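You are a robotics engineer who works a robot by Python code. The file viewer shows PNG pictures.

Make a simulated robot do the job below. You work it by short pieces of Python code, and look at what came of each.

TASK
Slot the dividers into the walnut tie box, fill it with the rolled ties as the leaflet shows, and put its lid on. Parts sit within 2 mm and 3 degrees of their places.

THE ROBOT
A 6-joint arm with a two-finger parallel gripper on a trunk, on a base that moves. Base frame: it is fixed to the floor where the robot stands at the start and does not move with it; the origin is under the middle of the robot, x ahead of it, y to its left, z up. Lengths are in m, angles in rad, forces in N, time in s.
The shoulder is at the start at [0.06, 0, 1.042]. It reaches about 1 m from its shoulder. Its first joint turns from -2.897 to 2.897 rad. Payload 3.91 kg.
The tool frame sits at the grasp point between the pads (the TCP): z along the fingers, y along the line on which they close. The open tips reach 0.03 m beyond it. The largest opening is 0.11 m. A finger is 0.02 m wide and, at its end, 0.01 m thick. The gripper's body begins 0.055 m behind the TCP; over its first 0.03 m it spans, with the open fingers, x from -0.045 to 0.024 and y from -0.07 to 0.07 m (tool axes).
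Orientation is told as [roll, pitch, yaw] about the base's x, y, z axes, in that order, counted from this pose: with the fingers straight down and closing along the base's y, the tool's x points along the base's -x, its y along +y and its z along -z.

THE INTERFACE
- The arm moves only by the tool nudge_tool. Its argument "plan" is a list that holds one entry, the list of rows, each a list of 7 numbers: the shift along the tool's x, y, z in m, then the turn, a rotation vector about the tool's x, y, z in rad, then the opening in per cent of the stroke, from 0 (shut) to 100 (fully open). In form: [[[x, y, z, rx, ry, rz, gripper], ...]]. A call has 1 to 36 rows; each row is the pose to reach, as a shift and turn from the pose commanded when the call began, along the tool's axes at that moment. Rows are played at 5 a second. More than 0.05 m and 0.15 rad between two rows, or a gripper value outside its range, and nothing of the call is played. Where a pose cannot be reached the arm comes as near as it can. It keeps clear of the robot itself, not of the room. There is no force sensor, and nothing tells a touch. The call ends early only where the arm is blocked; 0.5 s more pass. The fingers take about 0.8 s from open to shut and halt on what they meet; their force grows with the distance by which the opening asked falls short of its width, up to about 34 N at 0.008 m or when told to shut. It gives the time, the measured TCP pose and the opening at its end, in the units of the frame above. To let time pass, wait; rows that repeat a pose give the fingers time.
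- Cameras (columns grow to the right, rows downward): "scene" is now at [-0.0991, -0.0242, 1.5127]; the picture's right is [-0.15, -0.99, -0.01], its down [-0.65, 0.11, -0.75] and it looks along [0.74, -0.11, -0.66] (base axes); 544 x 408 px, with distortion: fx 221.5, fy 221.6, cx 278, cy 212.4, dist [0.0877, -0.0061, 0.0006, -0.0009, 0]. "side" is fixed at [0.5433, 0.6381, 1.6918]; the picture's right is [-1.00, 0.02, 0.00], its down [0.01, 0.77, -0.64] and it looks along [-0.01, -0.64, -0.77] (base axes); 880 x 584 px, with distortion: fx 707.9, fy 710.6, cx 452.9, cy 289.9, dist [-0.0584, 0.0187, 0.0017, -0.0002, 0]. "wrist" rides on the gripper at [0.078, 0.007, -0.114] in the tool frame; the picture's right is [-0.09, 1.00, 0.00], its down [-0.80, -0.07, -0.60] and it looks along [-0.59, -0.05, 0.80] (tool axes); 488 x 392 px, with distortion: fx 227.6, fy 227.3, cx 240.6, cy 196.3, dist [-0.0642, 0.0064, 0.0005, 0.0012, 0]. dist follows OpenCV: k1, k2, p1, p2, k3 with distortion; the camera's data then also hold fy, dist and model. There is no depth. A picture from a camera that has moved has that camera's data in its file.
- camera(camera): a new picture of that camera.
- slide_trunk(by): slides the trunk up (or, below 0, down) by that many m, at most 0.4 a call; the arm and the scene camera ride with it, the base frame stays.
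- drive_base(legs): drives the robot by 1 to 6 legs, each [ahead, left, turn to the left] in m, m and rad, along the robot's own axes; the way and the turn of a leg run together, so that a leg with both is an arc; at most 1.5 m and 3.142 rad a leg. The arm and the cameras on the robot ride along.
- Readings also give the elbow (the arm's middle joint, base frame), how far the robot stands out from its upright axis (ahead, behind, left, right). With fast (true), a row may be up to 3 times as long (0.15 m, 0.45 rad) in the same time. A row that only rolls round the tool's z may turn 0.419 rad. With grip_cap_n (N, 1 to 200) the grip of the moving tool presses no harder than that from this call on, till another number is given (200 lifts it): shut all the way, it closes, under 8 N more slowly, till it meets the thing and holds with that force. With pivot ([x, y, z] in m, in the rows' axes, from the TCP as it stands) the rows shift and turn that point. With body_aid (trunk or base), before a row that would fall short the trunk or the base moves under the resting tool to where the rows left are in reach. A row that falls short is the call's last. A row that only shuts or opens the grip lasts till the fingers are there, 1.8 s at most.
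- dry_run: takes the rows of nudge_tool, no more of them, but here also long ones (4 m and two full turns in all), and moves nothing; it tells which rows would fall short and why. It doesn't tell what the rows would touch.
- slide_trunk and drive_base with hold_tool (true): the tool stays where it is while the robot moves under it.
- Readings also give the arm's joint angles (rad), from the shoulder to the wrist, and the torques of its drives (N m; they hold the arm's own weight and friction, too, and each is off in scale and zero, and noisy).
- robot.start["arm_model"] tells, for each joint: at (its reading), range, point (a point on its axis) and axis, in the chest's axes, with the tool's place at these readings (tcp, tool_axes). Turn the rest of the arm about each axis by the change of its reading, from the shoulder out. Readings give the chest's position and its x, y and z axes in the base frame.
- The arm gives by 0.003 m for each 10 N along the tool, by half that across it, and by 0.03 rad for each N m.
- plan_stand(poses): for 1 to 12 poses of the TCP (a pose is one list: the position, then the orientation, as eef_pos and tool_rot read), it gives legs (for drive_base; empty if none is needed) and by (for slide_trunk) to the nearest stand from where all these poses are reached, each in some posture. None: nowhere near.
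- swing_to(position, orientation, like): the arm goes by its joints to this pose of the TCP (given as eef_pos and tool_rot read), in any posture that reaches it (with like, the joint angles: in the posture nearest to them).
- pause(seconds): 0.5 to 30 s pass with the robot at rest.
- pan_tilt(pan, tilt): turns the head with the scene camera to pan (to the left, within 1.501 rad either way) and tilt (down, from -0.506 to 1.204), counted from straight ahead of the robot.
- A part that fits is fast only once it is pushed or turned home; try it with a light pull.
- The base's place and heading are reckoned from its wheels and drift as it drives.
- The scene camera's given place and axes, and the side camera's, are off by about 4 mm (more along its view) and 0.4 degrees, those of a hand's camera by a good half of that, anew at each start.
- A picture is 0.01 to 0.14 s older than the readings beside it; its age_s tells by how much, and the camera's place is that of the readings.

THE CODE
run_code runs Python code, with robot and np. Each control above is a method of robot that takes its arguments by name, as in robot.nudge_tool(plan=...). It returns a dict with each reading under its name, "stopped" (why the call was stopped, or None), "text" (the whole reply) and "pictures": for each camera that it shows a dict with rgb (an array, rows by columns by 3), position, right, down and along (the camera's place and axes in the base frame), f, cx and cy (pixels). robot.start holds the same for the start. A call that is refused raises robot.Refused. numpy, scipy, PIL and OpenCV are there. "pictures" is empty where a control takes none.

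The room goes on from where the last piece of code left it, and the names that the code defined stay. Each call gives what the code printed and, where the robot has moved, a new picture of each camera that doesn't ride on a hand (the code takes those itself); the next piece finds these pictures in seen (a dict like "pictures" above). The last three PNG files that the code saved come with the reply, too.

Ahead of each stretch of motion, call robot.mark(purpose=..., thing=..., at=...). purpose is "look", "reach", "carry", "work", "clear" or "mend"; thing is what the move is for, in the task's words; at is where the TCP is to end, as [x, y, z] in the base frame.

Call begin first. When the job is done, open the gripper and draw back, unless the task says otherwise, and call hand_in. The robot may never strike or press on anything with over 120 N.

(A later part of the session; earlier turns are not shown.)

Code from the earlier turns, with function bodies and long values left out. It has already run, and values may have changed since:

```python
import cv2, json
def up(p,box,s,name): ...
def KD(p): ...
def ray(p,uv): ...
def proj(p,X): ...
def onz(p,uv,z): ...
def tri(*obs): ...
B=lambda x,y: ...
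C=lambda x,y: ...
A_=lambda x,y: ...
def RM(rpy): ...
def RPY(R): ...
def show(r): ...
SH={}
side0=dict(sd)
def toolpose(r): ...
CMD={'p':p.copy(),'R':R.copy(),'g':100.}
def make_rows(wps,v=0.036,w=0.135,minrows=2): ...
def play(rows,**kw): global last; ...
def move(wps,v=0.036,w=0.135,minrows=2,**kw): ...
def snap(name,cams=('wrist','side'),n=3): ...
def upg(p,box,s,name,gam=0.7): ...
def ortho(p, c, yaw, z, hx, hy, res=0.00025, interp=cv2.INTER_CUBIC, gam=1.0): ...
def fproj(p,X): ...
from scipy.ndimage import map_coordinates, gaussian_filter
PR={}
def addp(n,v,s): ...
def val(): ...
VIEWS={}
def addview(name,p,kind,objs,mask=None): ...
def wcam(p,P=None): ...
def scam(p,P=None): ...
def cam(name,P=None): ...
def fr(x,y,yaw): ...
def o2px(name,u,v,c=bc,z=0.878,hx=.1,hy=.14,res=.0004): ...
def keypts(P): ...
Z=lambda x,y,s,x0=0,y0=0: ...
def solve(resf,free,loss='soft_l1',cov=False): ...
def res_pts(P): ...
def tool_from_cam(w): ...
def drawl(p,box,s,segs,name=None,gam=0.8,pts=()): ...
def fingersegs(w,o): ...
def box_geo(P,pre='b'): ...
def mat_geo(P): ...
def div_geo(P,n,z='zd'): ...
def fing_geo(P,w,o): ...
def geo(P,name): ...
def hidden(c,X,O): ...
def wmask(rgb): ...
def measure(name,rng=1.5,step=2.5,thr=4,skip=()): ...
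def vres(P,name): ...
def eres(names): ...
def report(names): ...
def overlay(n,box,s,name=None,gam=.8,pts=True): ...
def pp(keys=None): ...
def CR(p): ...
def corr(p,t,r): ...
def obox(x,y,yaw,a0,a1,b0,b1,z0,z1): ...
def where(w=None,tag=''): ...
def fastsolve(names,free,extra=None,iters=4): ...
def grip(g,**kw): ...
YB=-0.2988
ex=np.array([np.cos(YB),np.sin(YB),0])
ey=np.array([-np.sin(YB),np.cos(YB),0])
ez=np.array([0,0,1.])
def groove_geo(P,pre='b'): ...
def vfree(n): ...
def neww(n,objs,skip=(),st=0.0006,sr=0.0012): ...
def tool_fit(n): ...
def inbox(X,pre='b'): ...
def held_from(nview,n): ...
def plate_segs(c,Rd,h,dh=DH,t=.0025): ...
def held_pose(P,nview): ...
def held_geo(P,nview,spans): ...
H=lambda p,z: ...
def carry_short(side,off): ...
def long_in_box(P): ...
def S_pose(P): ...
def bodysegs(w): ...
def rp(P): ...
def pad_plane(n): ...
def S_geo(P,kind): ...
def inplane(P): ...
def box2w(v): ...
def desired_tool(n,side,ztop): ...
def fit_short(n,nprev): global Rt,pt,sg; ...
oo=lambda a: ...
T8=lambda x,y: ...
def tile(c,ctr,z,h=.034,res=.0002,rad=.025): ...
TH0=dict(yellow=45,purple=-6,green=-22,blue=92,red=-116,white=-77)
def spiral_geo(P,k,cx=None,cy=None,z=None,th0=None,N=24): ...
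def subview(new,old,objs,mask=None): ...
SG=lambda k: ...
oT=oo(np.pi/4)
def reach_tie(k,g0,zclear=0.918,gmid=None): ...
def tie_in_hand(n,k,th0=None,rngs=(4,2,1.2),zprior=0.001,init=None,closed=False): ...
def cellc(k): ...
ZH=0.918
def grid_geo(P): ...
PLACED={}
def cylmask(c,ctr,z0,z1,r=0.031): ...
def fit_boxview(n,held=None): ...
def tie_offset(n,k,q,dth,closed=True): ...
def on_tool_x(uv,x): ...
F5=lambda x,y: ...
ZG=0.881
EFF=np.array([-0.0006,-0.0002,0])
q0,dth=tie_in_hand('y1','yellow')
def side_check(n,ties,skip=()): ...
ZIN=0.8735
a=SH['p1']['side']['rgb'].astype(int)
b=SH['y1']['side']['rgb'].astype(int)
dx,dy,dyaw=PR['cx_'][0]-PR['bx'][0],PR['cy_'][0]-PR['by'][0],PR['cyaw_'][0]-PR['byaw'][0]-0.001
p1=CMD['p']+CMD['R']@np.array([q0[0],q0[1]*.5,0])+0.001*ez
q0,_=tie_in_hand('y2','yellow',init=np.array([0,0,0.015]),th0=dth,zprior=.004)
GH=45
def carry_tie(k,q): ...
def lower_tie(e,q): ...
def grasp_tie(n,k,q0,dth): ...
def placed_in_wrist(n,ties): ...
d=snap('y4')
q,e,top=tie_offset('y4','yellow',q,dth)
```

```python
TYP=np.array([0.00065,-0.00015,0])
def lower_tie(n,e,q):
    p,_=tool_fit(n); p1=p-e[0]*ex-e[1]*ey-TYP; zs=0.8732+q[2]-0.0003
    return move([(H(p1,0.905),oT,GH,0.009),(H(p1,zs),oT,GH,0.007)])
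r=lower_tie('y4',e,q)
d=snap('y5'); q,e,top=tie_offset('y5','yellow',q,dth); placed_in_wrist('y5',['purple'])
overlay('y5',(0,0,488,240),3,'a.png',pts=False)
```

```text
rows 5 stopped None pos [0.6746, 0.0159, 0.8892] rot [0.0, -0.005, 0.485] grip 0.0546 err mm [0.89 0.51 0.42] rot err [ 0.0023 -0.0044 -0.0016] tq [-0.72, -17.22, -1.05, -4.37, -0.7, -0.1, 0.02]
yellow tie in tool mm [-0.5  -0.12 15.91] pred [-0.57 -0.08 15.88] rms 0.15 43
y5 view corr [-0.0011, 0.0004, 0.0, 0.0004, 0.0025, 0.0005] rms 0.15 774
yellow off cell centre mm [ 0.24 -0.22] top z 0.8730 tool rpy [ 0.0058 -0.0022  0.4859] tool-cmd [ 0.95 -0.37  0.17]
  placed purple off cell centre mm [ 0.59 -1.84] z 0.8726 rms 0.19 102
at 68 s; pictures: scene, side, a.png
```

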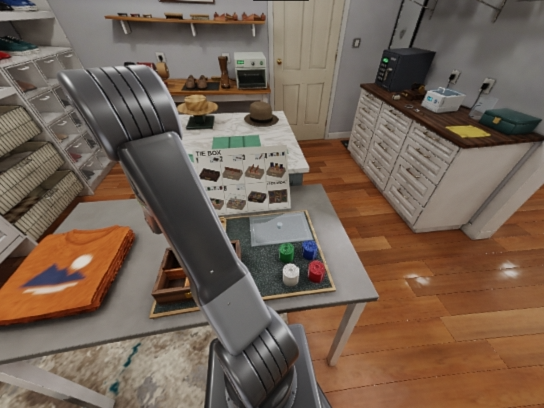

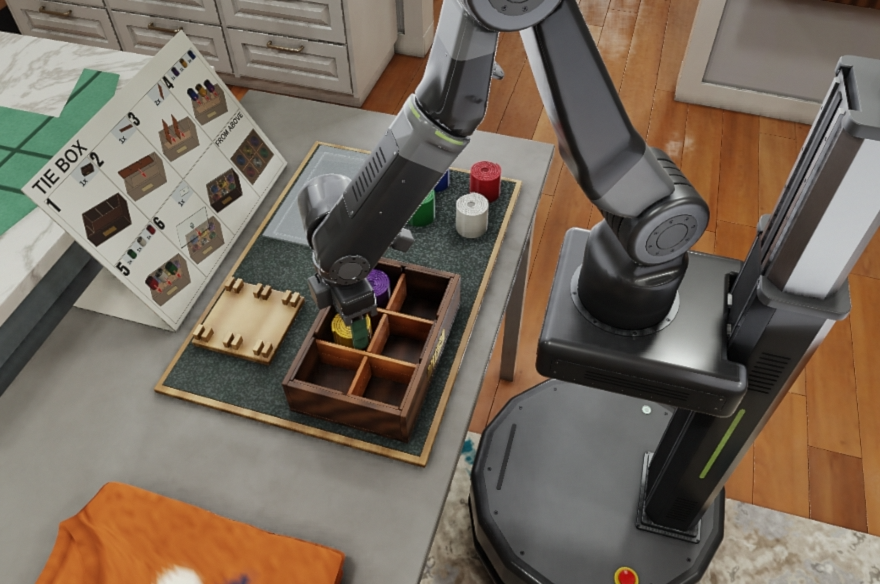

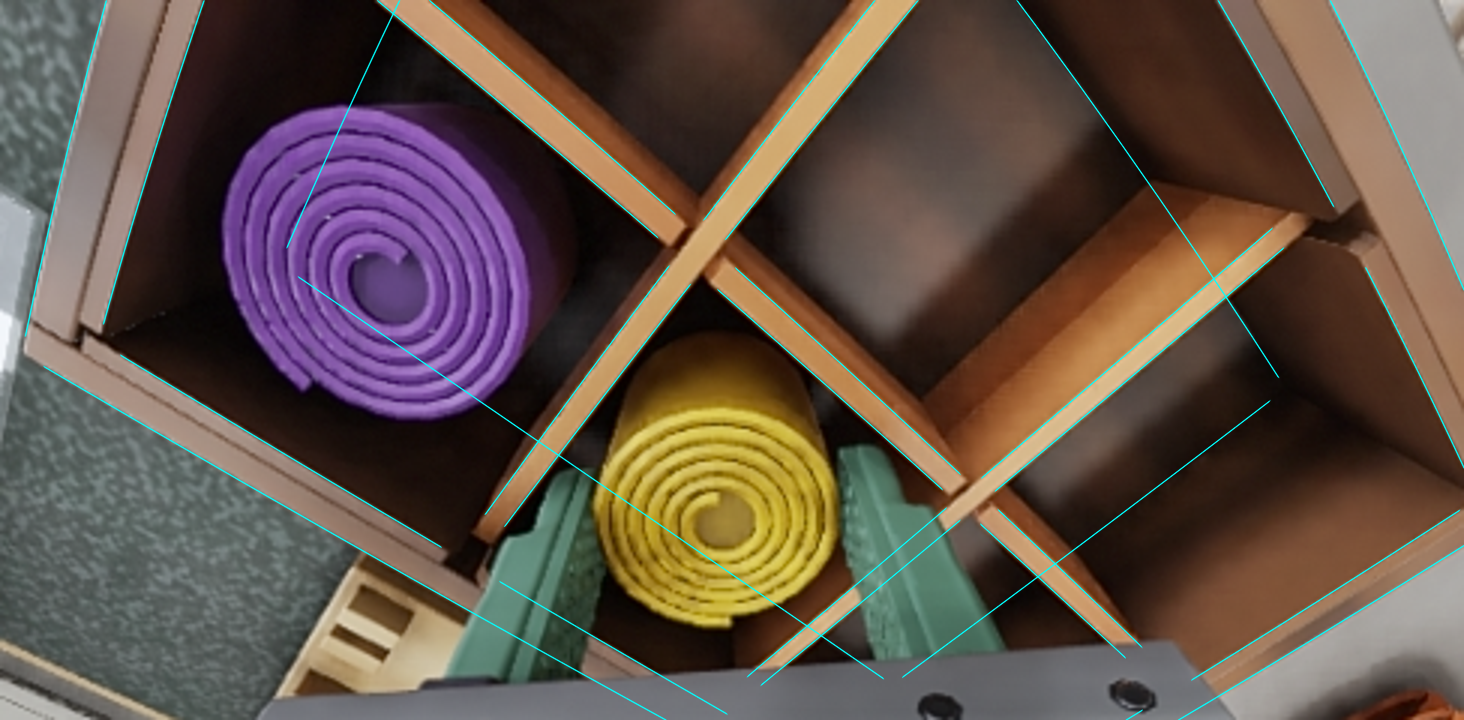

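```python
ZIN=0.8727
robot.mark(purpose='clear',thing='yellow tie',at=H(CMD['p'],0.92).round(4).tolist())
r=grip(55)
d=snap('y6'); q2,e2,top=tie_offset('y6','yellow',q,dth); placed_in_wrist('y6',['purple']); side_check('y6',[],skip=('oB','iB','oR','iR'))
overlay('y6',(100,100,360,240),5.5,'a.png',pts=False)
```

```text
rows 1 stopped None pos [0.6749, 0.0162, 0.8887] rot [0.0, -0.003, 0.485] grip 0.0609 err mm [ 1.19  0.81 -0.08] rot err [ 0.0014 -0.0027 -0.0016] tq [-0.43, -17.39, -0.94, -4.9, -0.52, 0.09, -0.07]
yellow tie in tool mm [-0.09 -0.01 15.43] pred [-0.5  -0.12 15.91] rms 0.22 44
y6 view corr [-0.0005, 0.0005, -0.0001, 0.0007, 0.0, -0.0001] rms 0.22 758
yellow off cell centre mm [ 0.01 -0.06] top z 0.8731 tool rpy [ 0.0028 -0.0002  0.485 ] tool-cmd [ 1.2   0.09 -0.25]
  placed purple off cell centre mm [ 0.38 -1.59] z 0.8730 rms 0.21 102
y6 box shift mm [0.1  0.03] turn 0.0016
sc rms 0.33 DL-10:0.41(14) DL-11:0.33(15) DL-12:0.34(15) DL10:0.16(14) DL11:0.14(15) DL12:0.13(15) DS-1-10:-0.07(18) DS-1-11:-0.49(10) DS-110:0.22(18) DS-111:-0.72(9) DS1-10:0.11(18) DS1-11:-0.00(18) DS110:0.27(18) DS111:0.26(18)
at 69 s; pictures: scene, side, a.png
```

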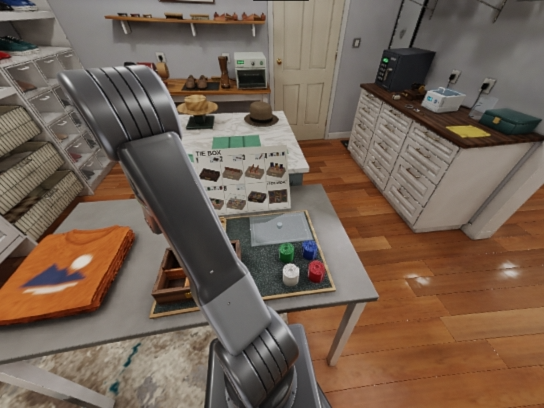

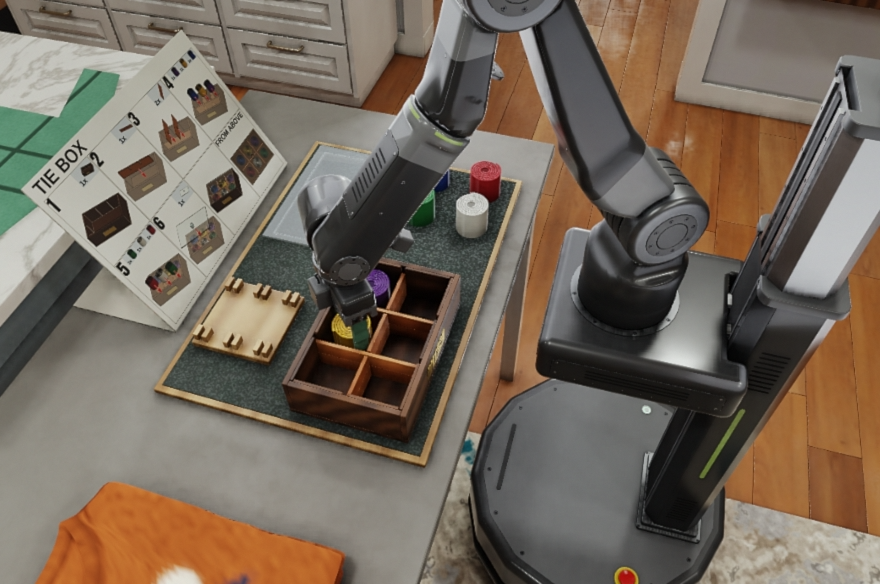

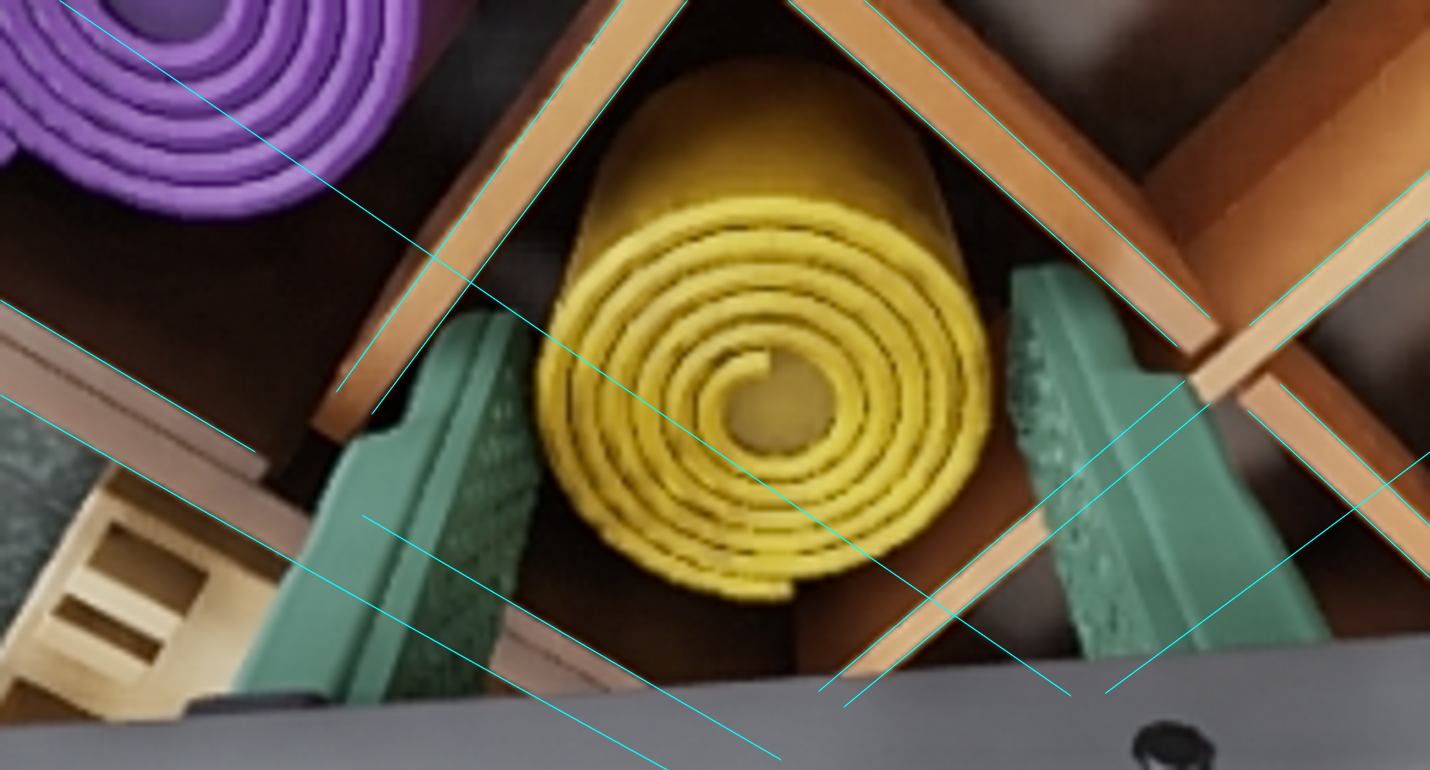

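```python
PLACED['yellow']=top.copy(); del PLACED['purple']
p0=CMD['p'].copy(); t=H(cellc('purple')+0.0002*ex-0.0007*ey-TYP,0.920)
robot.mark(purpose='mend',thing='purple tie',at=H(t,0.892).round(4).tolist())
r=move([(H(p0,0.917),oT,55,0.011),(H((p0+t)/2,0.934),oT,55),(t,oT,55,0.018)],v=0.025)
d=snap('m1')
p,R=fit_boxview('m1'); placed_in_wrist('m1',['yellow','purple'])
print('tool in cell',(inbox(p)-inbox(cellc('purple')))*1e3,(p-CMD['p'])*1e3)
overlay('m1',(0,0,488,240),3,'a.png',pts=False)
```

```text
rows 8 stopped None pos [0.6505, -0.0606, 0.9194] rot [0.0, -0.005, 0.485] grip 0.0609 err mm [-0.21 -0.31 -0.6 ] rot err [ 0.0023 -0.0044 -0.0016] tq [-1.67, -14.93, -0.84, -4.56, -0.67, -0.04, 0.02]
m1 view corr [0.0002, 0.0, -0.0005, -0.0006, -0.0009, 0.0005] rms 0.26 623
  placed yellow off cell centre mm [-0.31  0.06] z 0.8734 rms 0.16 17
  placed purple off cell centre mm [ 0.35 -1.03] z 0.8727 rms 0.21 62
tool in cell [  0.0356  -0.5782 919.6346] [ 0.5264  0.0154 -0.3654]
at 71 s; pictures: scene, side, a.png
```

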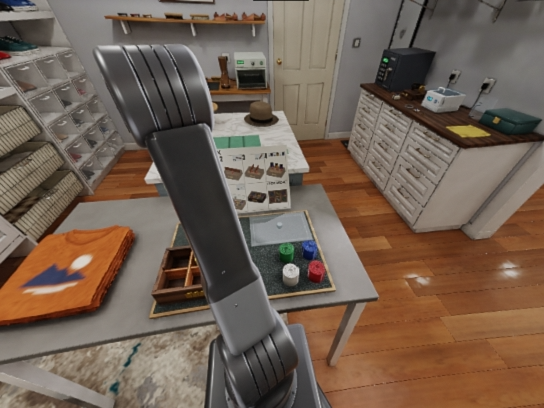

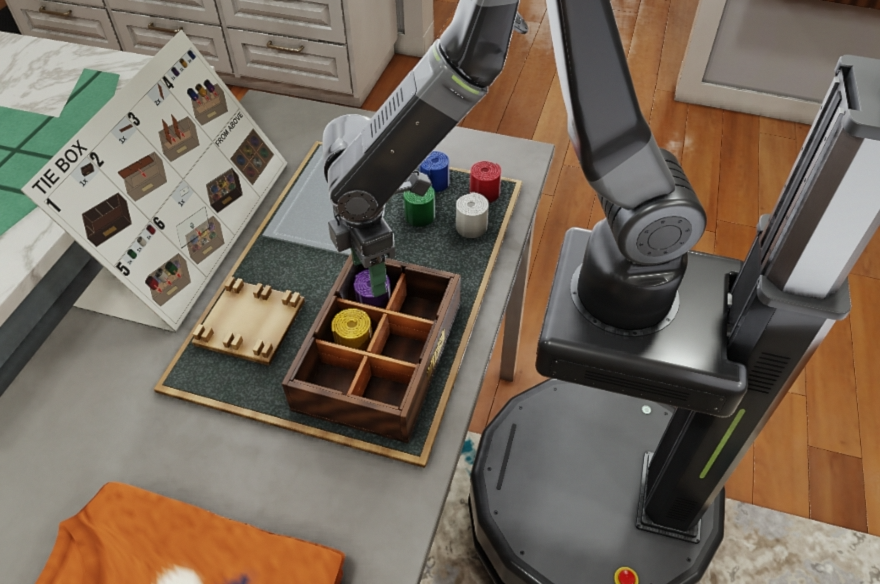

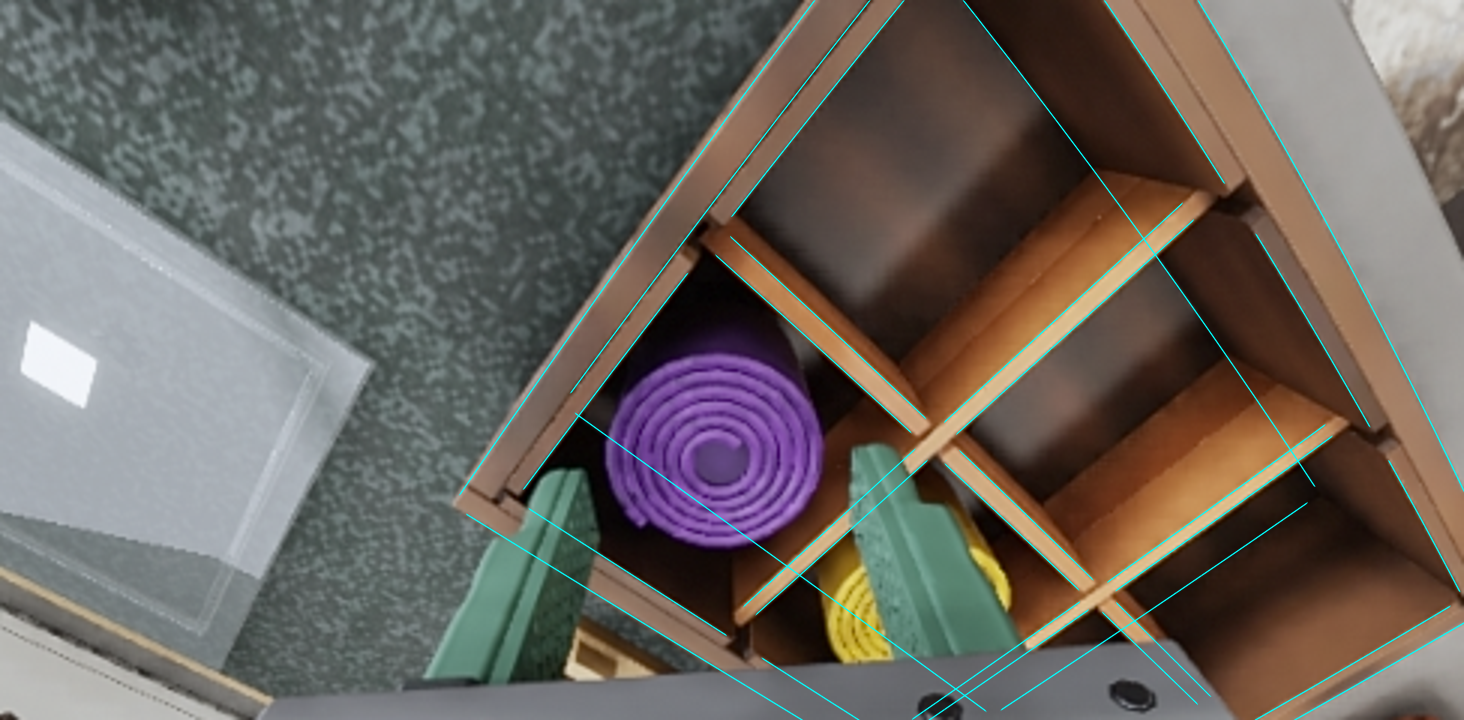

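```python
def fit_boxview(n,held=None):
    neww(n,[box_geo,grid_geo],skip=('f',),st=0.0012,sr=0.002); c=cam(n); V=VIEWS[n]
    cb=inbox(c['position'])
    V['skip']=('f',)+(('oR',) if cb[1]<-0.120 else ())+(('oF',) if -0.10<cb[0]<-0.08 else ())
    w=V['p']; p,R=tool_from_cam(w)
    if held is not None:
        t=p+R@held; V['mask']=V['mask']|cylmask(c,t,max(t[2]-0.056,0.868),t[2]+.001)
    for k,t in PLACED.items(): V['mask']=V['mask']|cylmask(c,t,0.869,0.876,0.030)
    for rng in (3.5,2,1.2): measure(n,rng,thr=2); fastsolve([n],vfree(n),iters=3)
    print(n,'view corr',[float(round(PR[k][0],4)) for k in vfree(n)],'rms %.2f'%np.sqrt(np.mean(vres(val(),n)**2)),len(V['mt']))
    return tool_fit(n)
p,R=fit_boxview('m1'); placed_in_wrist('m1',['purple']); report(['m1'])
tb=inbox(p)-inbox(cellc('purple')); print('tool in cell',tb*1e3)
p1=CMD['p']+(0.0001-tb[0])*ex+(-0.0004-tb[1])*ey
r=move([(H(p1,0.905),oT,55,0.009),(H(p1,0.8915),oT,55,0.007)])
dthp=YB+np.radians(TH0['purple'])-oT[2]
d=snap('m2'); q,e,top=tie_offset('m2','purple',np.array([0.0005,-0.001,0.0185]),dthp)
print('tool in cell',(inbox(tool_fit('m2')[0])-inbox(cellc('purple')))*1e3)
overlay('m2t',(100,100,360,240),5.5,'a.png')
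```

```text
m1 view corr [0.0002, 0.0, -0.0005, -0.0007, -0.0009, 0.0005] rms 0.17 596
  placed purple off cell centre mm [ 0.34 -1.02] z 0.8727 rms 0.21 62
m1 rms 0.17 DL-10:0.05(35) DL-11:0.11(24) DL-12:0.21(4) DL10:0.07(35) DL11:0.05(24) DL12:-0.02(3) DS-1-10:0.10(43) DS-1-11:-0.39(20) DS-110:0.13(42) DS-111:-0.24(18) DS1-10:0.05(35) DS1-11:0.03(7) DS110:0.27(35) DS111:0.18(5) iB0:-0.16(20) iF0:-0.15(29) iF1:0.02(29) iF2:0.01(16) iL0:-0.11(27) iR0:-0.01(37) iR1:0.02(34) oB:-0.08(13) oF:-0.06(38) oL:-0.13(23)
tool in cell [  0.0322  -0.5617 919.6227]
rows 5 stopped None pos [0.651, -0.0586, 0.8924] rot [0.0, -0.003, 0.485] grip 0.0609 err mm [0.18 1.56 0.9 ] rot err [ 0.0014 -0.0027 -0.0016] tq [-1.1, -15.84, -1.14, -4.33, -0.58, -0.04, -0.03]
purple tie in tool mm [ 0.04 -1.04 19.17] pred [ 0.5 -1.  18.5] rms 0.21 49
m2 view corr [0.0014, 0.0011, 0.0003, 0.0, -0.0006, 0.0005] rms 0.18 507
purple off cell centre mm [ 0.43 -0.89] top z 0.8728 tool rpy [ 0.001  -0.0005  0.4857] tool-cmd [0.25 0.35 0.47]
tool in cell [ -0.2613  -0.1835 891.9721]
at 72 s; pictures: scene, side, a.png
```

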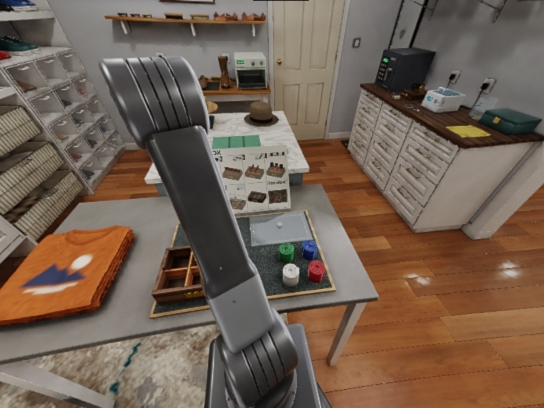

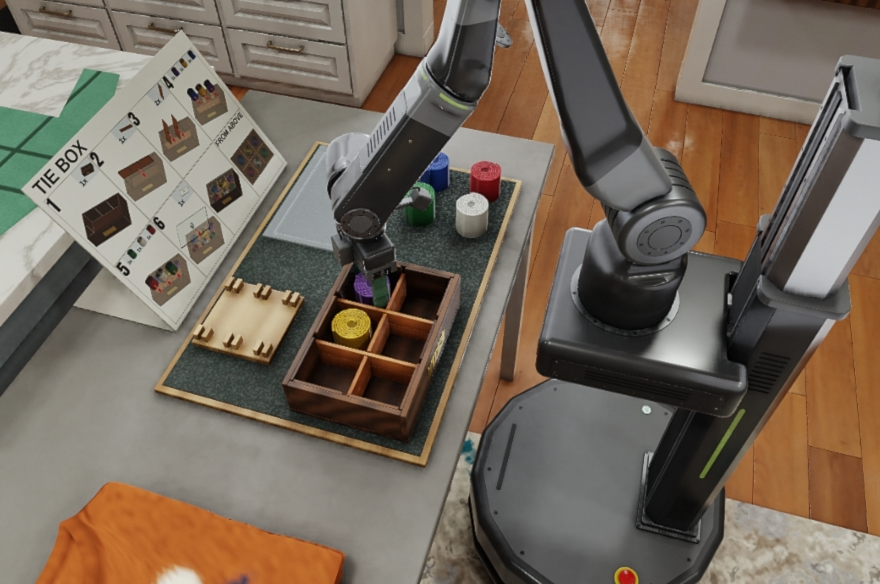

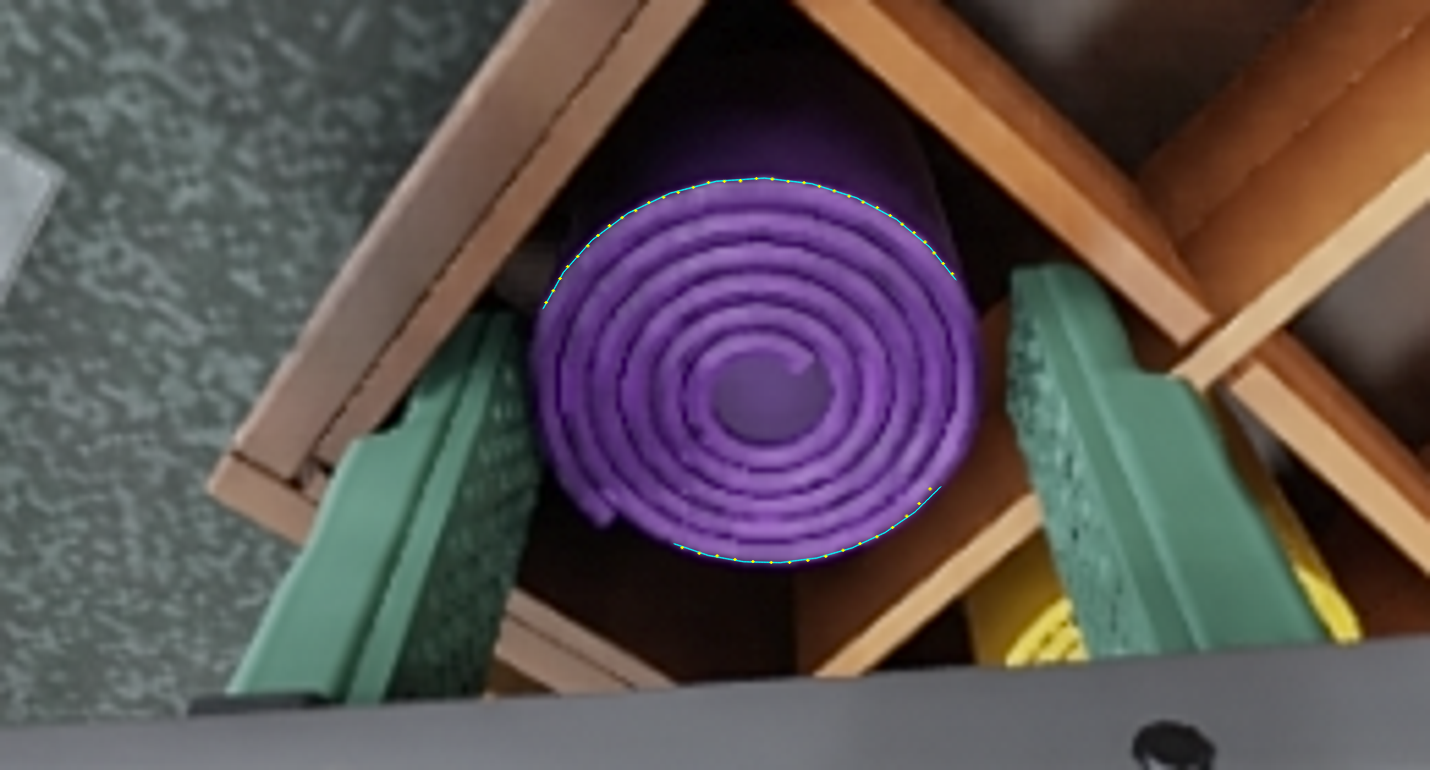

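```python
r=grip(GH)
d=snap('m3',cams=('wrist',)); q,e,top=tie_offset('m3','purple',np.array([0.0,0,0.019]),dthp)
assert np.linalg.norm(e[:2])<0.001
robot.mark(purpose='clear',thing='purple tie',at=H(CMD['p'],0.92).round(4).tolist())
r=grip(55); PLACED['purple']=top.copy()
def reach_tie(k,g0=55):
    P=val(); p0=CMD['p'].copy(); g=np.array([P[k+'x'],P[k+'y'],ZG])-TYP-0.0007*RM(oT)[:,0]; u=g-p0; u[2]=0; L=np.linalg.norm(u); e=u/L
    robot.mark(purpose='reach',thing=k+' tie',at=g.round(4).tolist())
    wps=[(H(p0,0.917),oT,g0,0.012),(H(p0+0.015*e,0.942),oT,g0),(H(p0+0.5*u,0.955),oT,68),(H(g-0.012*e,0.935),oT,68),(H(g,0.907),oT,68,0.02),(g,oT,68,0.009)]
    rows=make_rows(wps,v=0.038)
    rows[:,6]=np.where(rows[:,6]>g0+3,68,g0)   # one opening order, given above the rim
    return play(rows)
r=reach_tie('blue')
d=snap('b1'); where(d['wrist'])
q0,dth=tie_in_hand('b1','blue'); side_check('b1',['purple','yellow'])
overlay('b1t',(60,20,420,240),4,'a.png'); up(d['side'],(270,130,540,450),4,'b.png')
```

```text
rows 1 stopped None pos [0.6515, -0.06, 0.8908] rot [0.0, -0.002, 0.485] grip 0.0546 err mm [ 0.68  0.16 -0.7 ] rot err [ 0.0009 -0.0018 -0.0016] tq [-2.0, -14.84, -0.9, -4.09, -0.31, 0.07, -0.03]
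purple tie in tool mm [ 0.28 -0.1  18.35] pred [ 0.  0. 19.] rms 0.25 49
m3 view corr [0.0007, 0.0004, -0.0001, 0.0004, -0.0004, 0.0004] rms 0.18 508
purple off cell centre mm [ 0.32 -0.92] top z 0.8730 tool rpy [0.0012 0.0005 0.4854] tool-cmd [ 0.83 -0.35 -0.1 ]
rows 1 stopped None pos [0.651, -0.0601, 0.8911] rot [0.0, -0.002, 0.485] grip 0.0607 err mm [ 0.18  0.06 -0.4 ] rot err [ 0.0009 -0.0018 -0.0016] tq [-0.59, -16.18, -1.06, -3.87, -0.5, 0.06, -0.04]
rows 16 stopped None pos [0.5553, -0.3572, 0.8832] rot [0.0, -0.002, 0.485] grip 0.0745 err mm [0.62 0.7  2.2 ] rot err [ 0.0009 -0.0018 -0.0016] tq [-0.79, -16.21, -0.99, -4.36, -0.61, 0.07, -0.04]
 tool by cam [ 0.5564 -0.3579  0.8845] [0.0004 0.0011 0.4857] minus cmd mm [1.68 0.03 3.51] rot [-0.0002  0.0011 -0.0009]
blue tie in tool mm [ 0.09  1.   20.86] pred [ 1.68  0.31 19.61] rms 0.56 35
b1 box shift mm [ 0.25 -0.09] turn 0.0022
sc rms 0.26 DL-10:0.42(14) DL-11:0.40(15) DL-12:0.41(15) DL10:0.17(14) DL11:0.10(15) DL12:0.16(15) DS-1-10:0.08(18) DS-1-11:0.00(17) DS-110:0.32(18) DS-111:0.35(17) DS1-10:0.06(18) DS1-11:-0.02(18) DS110:0.26(18) DS111:0.29(18)
  purple off cell centre mm [ 0.43 -1.9 ] rms 0.17 47
  yellow off cell centre mm [ 0.1 -1.3] rms 0.16 48
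at 78 s; pictures: scene, side, a.png, b.png
```

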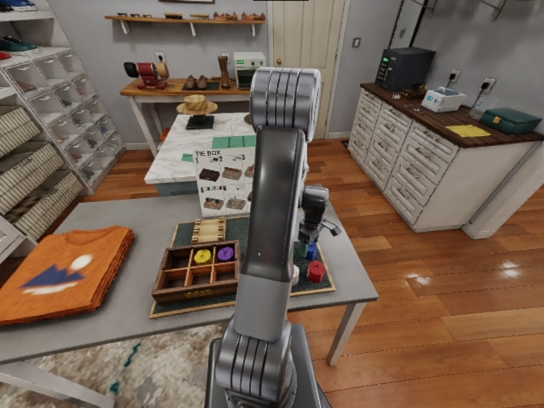

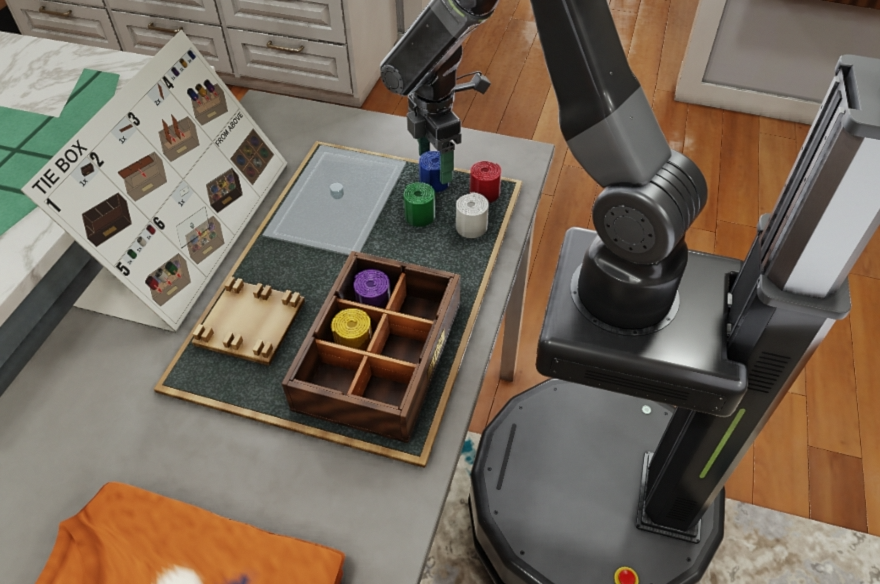

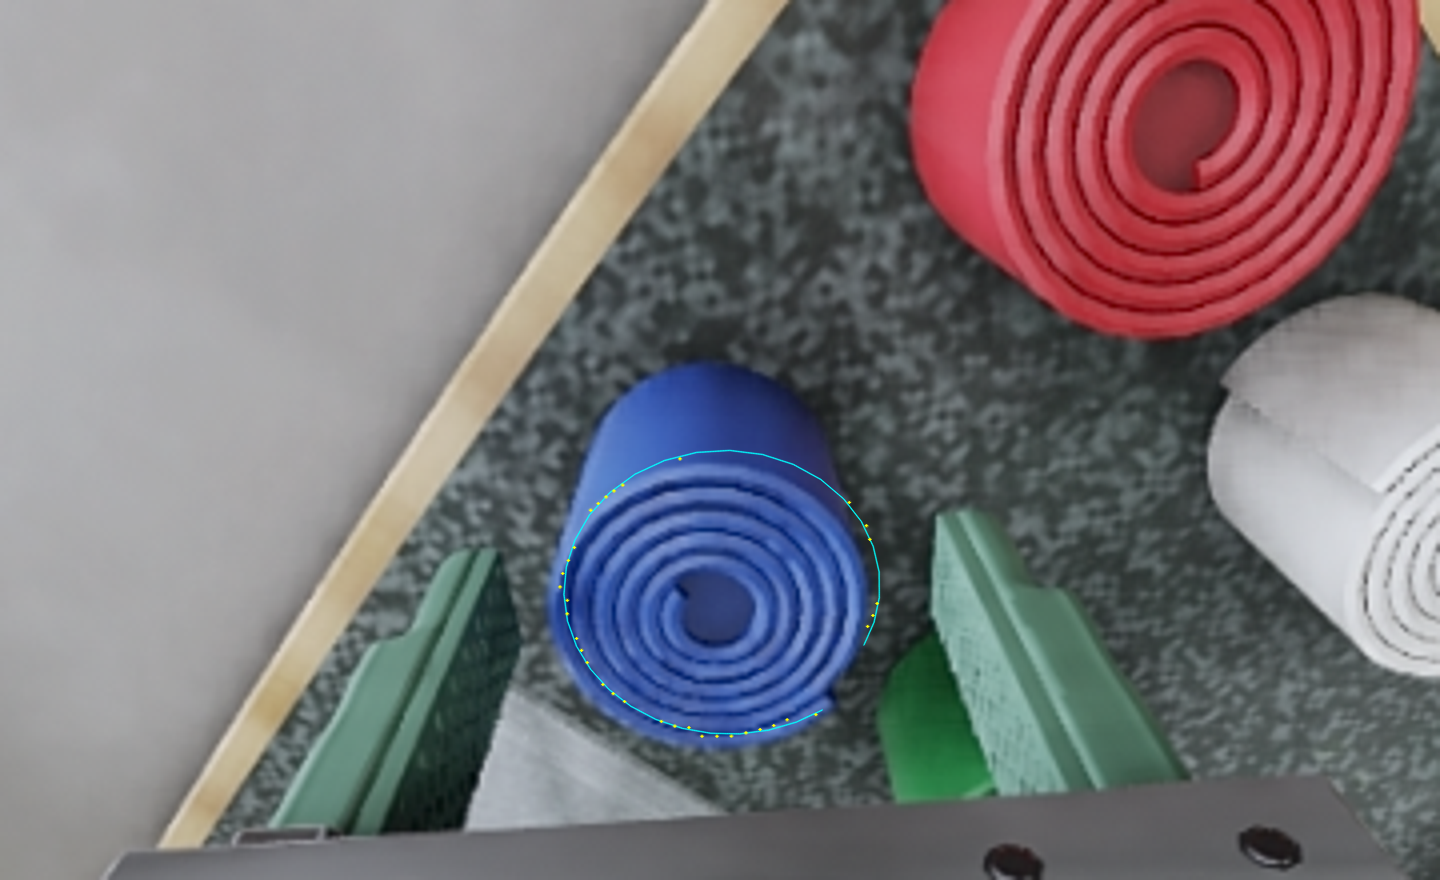

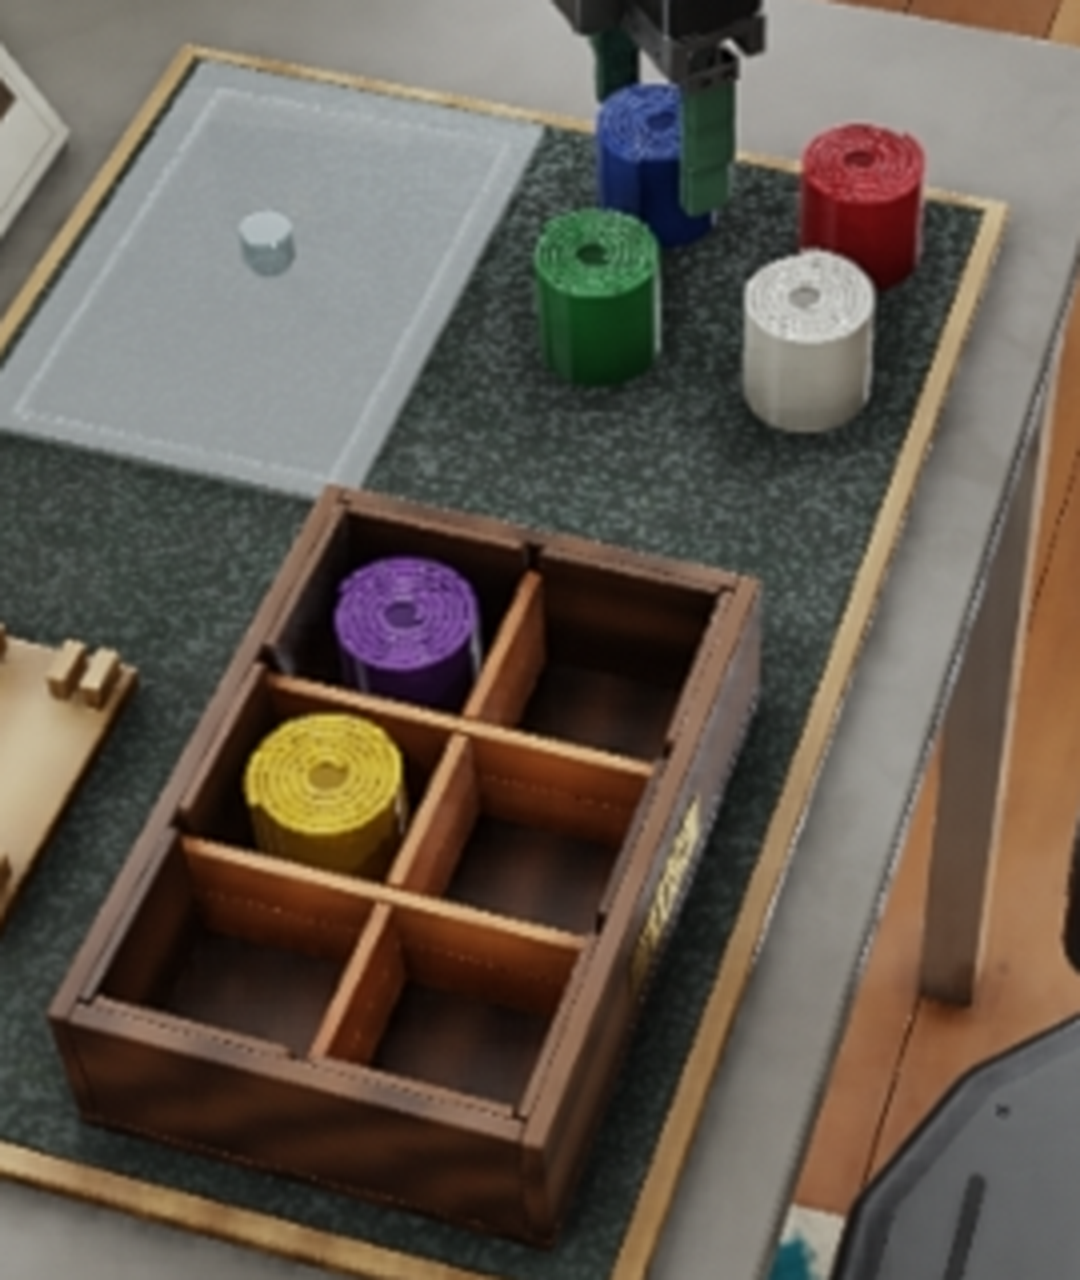

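```python
import io,contextlib
def tie_search(n,k,dth=None,z=None,closed=False):
    w=SH[n]['wrist']; p,R=tool_from_cam(w); z=(p[2]-PR['ztie'][0]) if z is None else z; best=None
    for ax in (-.0025,0,.0025):
        for ay in (-.0025,0,.0025):
            with contextlib.redirect_stdout(io.StringIO()):
                try: q,dt_=tie_in_hand(n,k,th0=dth,init=np.array([ax,ay,z]),rngs=(2.5,1.5,1.0),closed=closed)
                except Exception: continue
            V=VIEWS[n+'t']; r_=vres(val(),n+'t'); sc_=(np.abs(r_)<0.4).sum()
            if best is None or sc_>best[0]: best=(sc_,q,dt_)
    return tie_in_hand(n,k,th0=best[2],init=best[1],rngs=(1.2,1.0),closed=closed)
q0,dth=tie_search('b1','blue')
overlay('b1t',(160,80,320,240),6,'a.png')
```

```text
blue tie in tool mm [-3.44 -1.4  25.15] pred [-3.12 -1.15 24.35] rms 0.43 54
at 78 s; pictures: a.png
```

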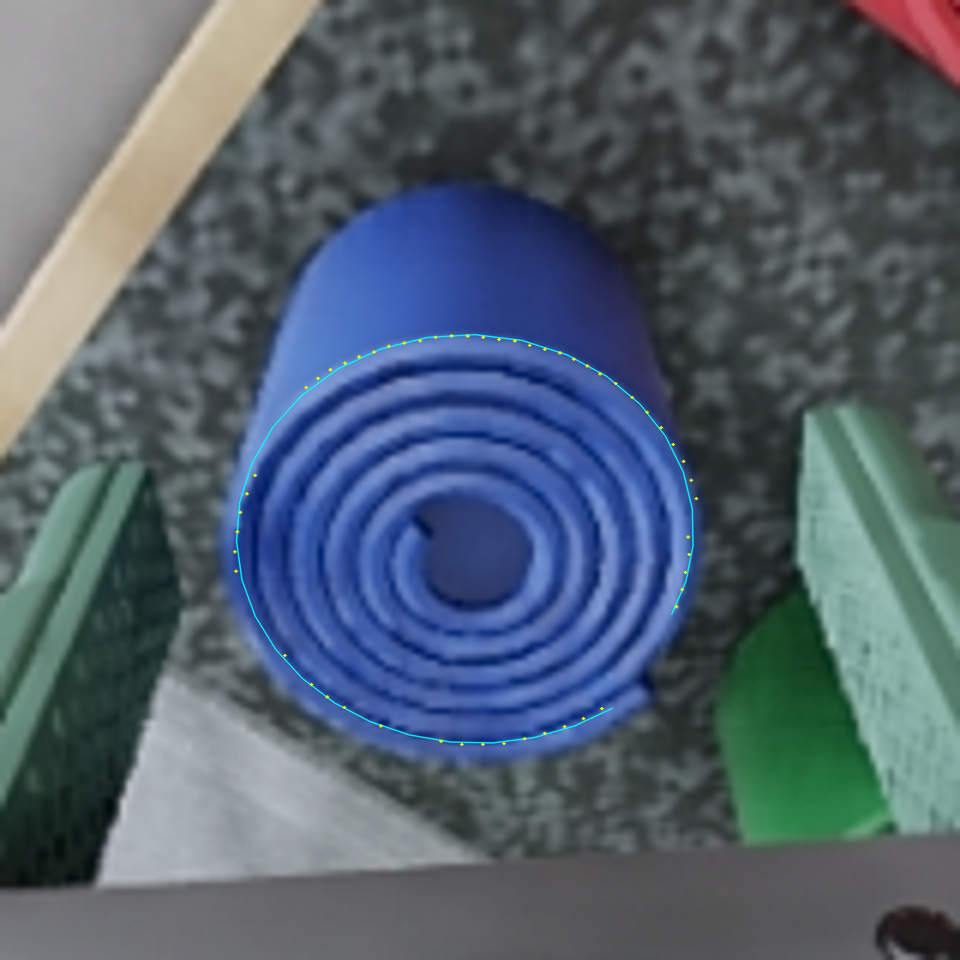

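```python
from scipy.optimize import minimize
def prep(rgb):
    g=rgb.astype(np.float32).max(2); g=np.log(g+8); g=g-cv2.GaussianBlur(g,(0,0),2.5)
    return cv2.resize(np.clip(g,-.25,.25),None,fx=3,fy=3,interpolation=cv2.INTER_CUBIC)
SP=dict(rg=0.0255,pitch=0.0037)
def sp_score(G,c,pts_fn,sp=SP,turns=4.0):
    t=np.linspace(-turns+1,0.97,700); out=0
    for off,sgn in ((0,-1),(-.5,1)):
        r=sp['rg']+sp['pitch']*(t-1+off); uv=(fproj(c,pts_fn(r,2*np.pi*t))+.5)*3-.5
        out=out+sgn*map_coordinates(G,[uv[:,1],uv[:,0]],order=1,mode='nearest')*r/0.02
    return out.mean()
def sp_tool(w,q,dth):
    p,R=tool_from_cam(w)
    return lambda r,a:p+np.c_[q[0]-r*np.cos(a+dth),q[1]+r*np.sin(a+dth),np.full(len(r),q[2])]@R.T
dthy=YB+np.radians(TH0['yellow'])-oT[2]
for n,q_,dt_ in (('y6',np.array([-.09,-.01,15.43])/1e3,dthy),('y4',np.array([-.57,-.08,15.88])/1e3,dthy),('p4',np.array([-1.45,.07,12.89])/1e3,dthp),('m2',np.array([.04,-1.04,19.17])/1e3,dthp)):
    w=SH[n]['wrist']; G=prep(w['rgb']); c=wcam(w); best=max((sp_score(G,c,sp_tool(w,q_,dt_),dict(rg=a,pitch=b)),a,b) for a in np.arange(.024,.0277,.0002) for b in np.arange(.003,.0043,.00005))
    f=lambda x:-sp_score(G,c,sp_tool(w,q_+[x[2]*1e-3,x[3]*1e-3,0],dt_),dict(rg=x[0]*1e-3,pitch=x[1]*1e-3))
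    x0=np.array([best[1]*1e3,best[2]*1e3,0,0]); o_=minimize(f,x0,method='Nelder-Mead',options=dict(initial_simplex=np.vstack([x0,x0+np.diag([.2,.05,.2,.2])]),xatol=.005,fatol=1e-5))
    print(n,best,o_.x,o_.fun)
```

```text
y6 (np.float64(0.2898904403992664), np.float64(0.02559999999999999), np.float64(0.003750000000000002)) [25.5924  3.7539  0.2551 -0.033 ] -0.3081982828226266
y4 (np.float64(0.2647573218557787), np.float64(0.02579999999999999), np.float64(0.003800000000000002)) [25.643   3.7725  0.3126 -0.1409] -0.29992089567066343
p4 (np.float64(0.32005798754990283), np.float64(0.02559999999999999), np.float64(0.003750000000000002)) [25.5746  3.745   0.1514 -0.2565] -0.348844857506586
m2 (np.float64(0.33228067091344154), np.float64(0.02579999999999999), np.float64(0.003800000000000002)) [25.6954  3.7733  0.2373 -0.0312] -0.34829898605989174
at 78 s; pictures: none, as the robot has not moved
```

```python
SP.update(rg=0.02562,pitch=0.00376)
def sp_fit(G,c,mk,x0,span=3.0,zs=1.5):
    # x = [a,b,z] in mm and a turn in rad
    f=lambda x:-sp_score(G,c,mk(x))+0.002*((x[2]-x0[2])/zs)**2+0.002*((x[3]-x0[3])/.2)**2
    cand=sorted((f(x0+np.array([a,b,0,0])),a,b) for a in np.arange(-span,span+.1,.75) for b in np.arange(-span,span+.1,.75))[:3]
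    best=None
    for _,a,b in cand:
        s=x0+np.array([a,b,0,0]); o_=minimize(f,s,method='Nelder-Mead',options=dict(initial_simplex=np.vstack([s,s+np.diag([.3,.3,.8,.1])]),xatol=.01,fatol=1e-5))
        if best is None or o_.fun<best.fun: best=o_
    return best.x,-best.fun
def tie_in_hand(n,k,th0=None,init=None,span=3.0,**kw):
    w=SH[n]['wrist']; p,R=tool_from_cam(w); G=prep(w['rgb']); c=wcam(w)
    if init is None: init=np.array([-0.001,0,p[2]-PR['ztie'][0]]); span=4.5
    dth=(YB+np.radians(TH0[k])-RPY(R)[2]) if th0 is None else th0
    x,s=sp_fit(G,c,lambda x:sp_tool(w,x[:3]/1e3,x[3]),np.r_[np.array(init)*1e3,dth],span)
    q=x[:3]/1e3-[0.00025,0,0]; print(k,'tie in tool mm',np.round(q*1e3,2),'turn %.2f'%(x[3]-dth),'score %.3f'%s)
    t=np.linspace(-3,1,300); global LASTSP; LASTSP=(c,sp_tool(w,x[:3]/1e3,x[3])(SP['rg']+SP['pitch']*(t-1),2*np.pi*t))
    return q,dth
def show_sp(name,box=(160,80,320,240),s=5):
    c,X=LASTSP; drawl(c,box,s,[],name,pts=fproj(c,X))
def placed_in_wrist(n,ties):
    c=cam(n); G=prep(c['rgb'])
    for k in ties:
        cc=cellc(k); u=fproj(c,H(cc,ZIN))[0]
        if not(20<u[0]<468 and 15<u[1]<195): print('  placed',k,'not in view'); continue
        mk=lambda x:(lambda r,a:np.c_[cc[0]+x[0]/1e3+r*np.cos(a+x[3]),cc[1]+x[1]/1e3+r*np.sin(a+x[3]),np.full(len(r),x[2]/1e3)])
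        x,s=sp_fit(G,c,mk,np.array([0,0,ZIN*1e3,YB+np.radians(TH0[k])]),3.0,0.7)
        print('  placed',k,'off cell centre mm',np.round((inbox(cc+x[:3]/1e3)-inbox(cc))[:2]*1e3,2),'z %.1f'%x[2],'score %.3f'%s)
placed_in_wrist('y6',['purple','yellow']); placed_in_wrist('m1',['purple'])
q0,dth=tie_in_hand('b1','blue'); show_sp('a.png')
```

```text
placed purple off cell centre mm [ 0.46 -1.89] z 872.8 score 0.333
  placed yellow off cell centre mm [ 0.13 -0.13] z 872.6 score 0.309
  placed purple off cell centre mm [ 0.18 -1.28] z 872.8 score 0.309
blue tie in tool mm [-0.71 -1.87 18.  ] turn -0.07 score 0.334
at 78 s; pictures: a.png
```

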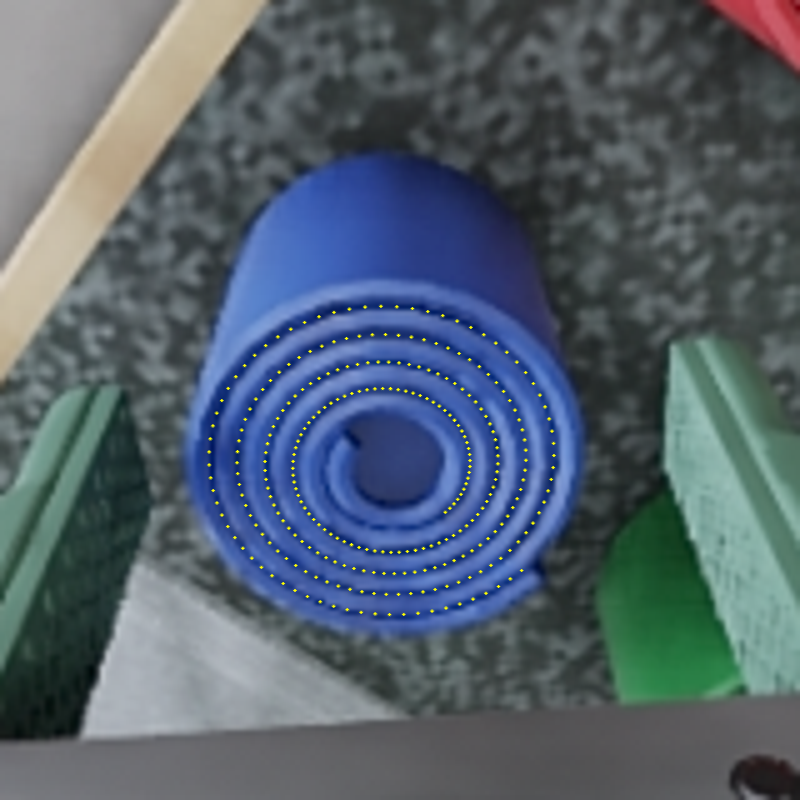

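```python
def grasp_tie(n,k,q0,dth):
    r=grip(GH); snap(n,cams=('wrist',))
    assert 0.052<r['grip_width']<0.058
    return tie_in_hand(n,k,init=np.array([q0[0],0,q0[2]]),th0=dth)[0]
def tie_offset(n,k,q,dth):
    q,_=tie_in_hand(n,k,init=q,th0=dth,span=1.5)
    p,R=fit_boxview(n,q); top=p+R@q; mid=top+R@np.array([0,0,0.027])
    e=inbox(mid)-inbox(cellc(k)); print(k,'off cell centre mm',np.round(e[:2]*1e3,2),'top z %.4f'%top[2],'tool rpy',np.round(RPY(R),4),'tool-cmd',np.round((p-CMD['p'])*1e3,2))
    return q,e,top
q=grasp_tie('b2','blue',q0,dth)
assert q[2]<0.021 and abs(q[0])<0.002
r=carry_tie('blue',q)
d=snap('b3'); q,e,top=tie_offset('b3','blue',q,dth); placed_in_wrist('b3',['purple','yellow'])
overlay('b3',(0,0,488,240),3,'a.png',pts=False); show_sp('b.png')
```

```text
rows 1 stopped None pos [0.5551, -0.3574, 0.8829] rot [0.002, -0.002, 0.485] grip 0.0546 err mm [0.42 0.5  1.9 ] rot err [ 0.0027 -0.0008 -0.0016] tq [-1.76, -12.95, -1.19, -3.09, -0.13, -0.05, 0.02]
blue tie in tool mm [-0.85 -0.42 17.87] turn 0.04 score 0.321
rows 21 stopped None pos [0.6967, 0.0923, 0.9196] rot [0.0, -0.002, 0.485] grip 0.0546 err mm [-0.29  1.44  1.6 ] rot err [ 0.0009 -0.0018 -0.0016] tq [-1.47, -17.75, -0.9, -5.97, -0.8, 0.1, 0.04]
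blue tie in tool mm [-0.87 -0.29 17.95] turn -0.03 score 0.335
b3 view corr [-0.0019, 0.0011, -0.0006, 0.0006, -0.0006, 0.005] rms 0.21 612
blue off cell centre mm [0.34 0.17] top z 0.9008 tool rpy [0.0034 0.0005 0.4821] tool-cmd [1.1  0.02 0.72]
  placed purple not in view
  placed yellow off cell centre mm [ 0.02 -1.08] z 872.9 score 0.284
at 86 s; pictures: scene, side, a.png, b.png
```

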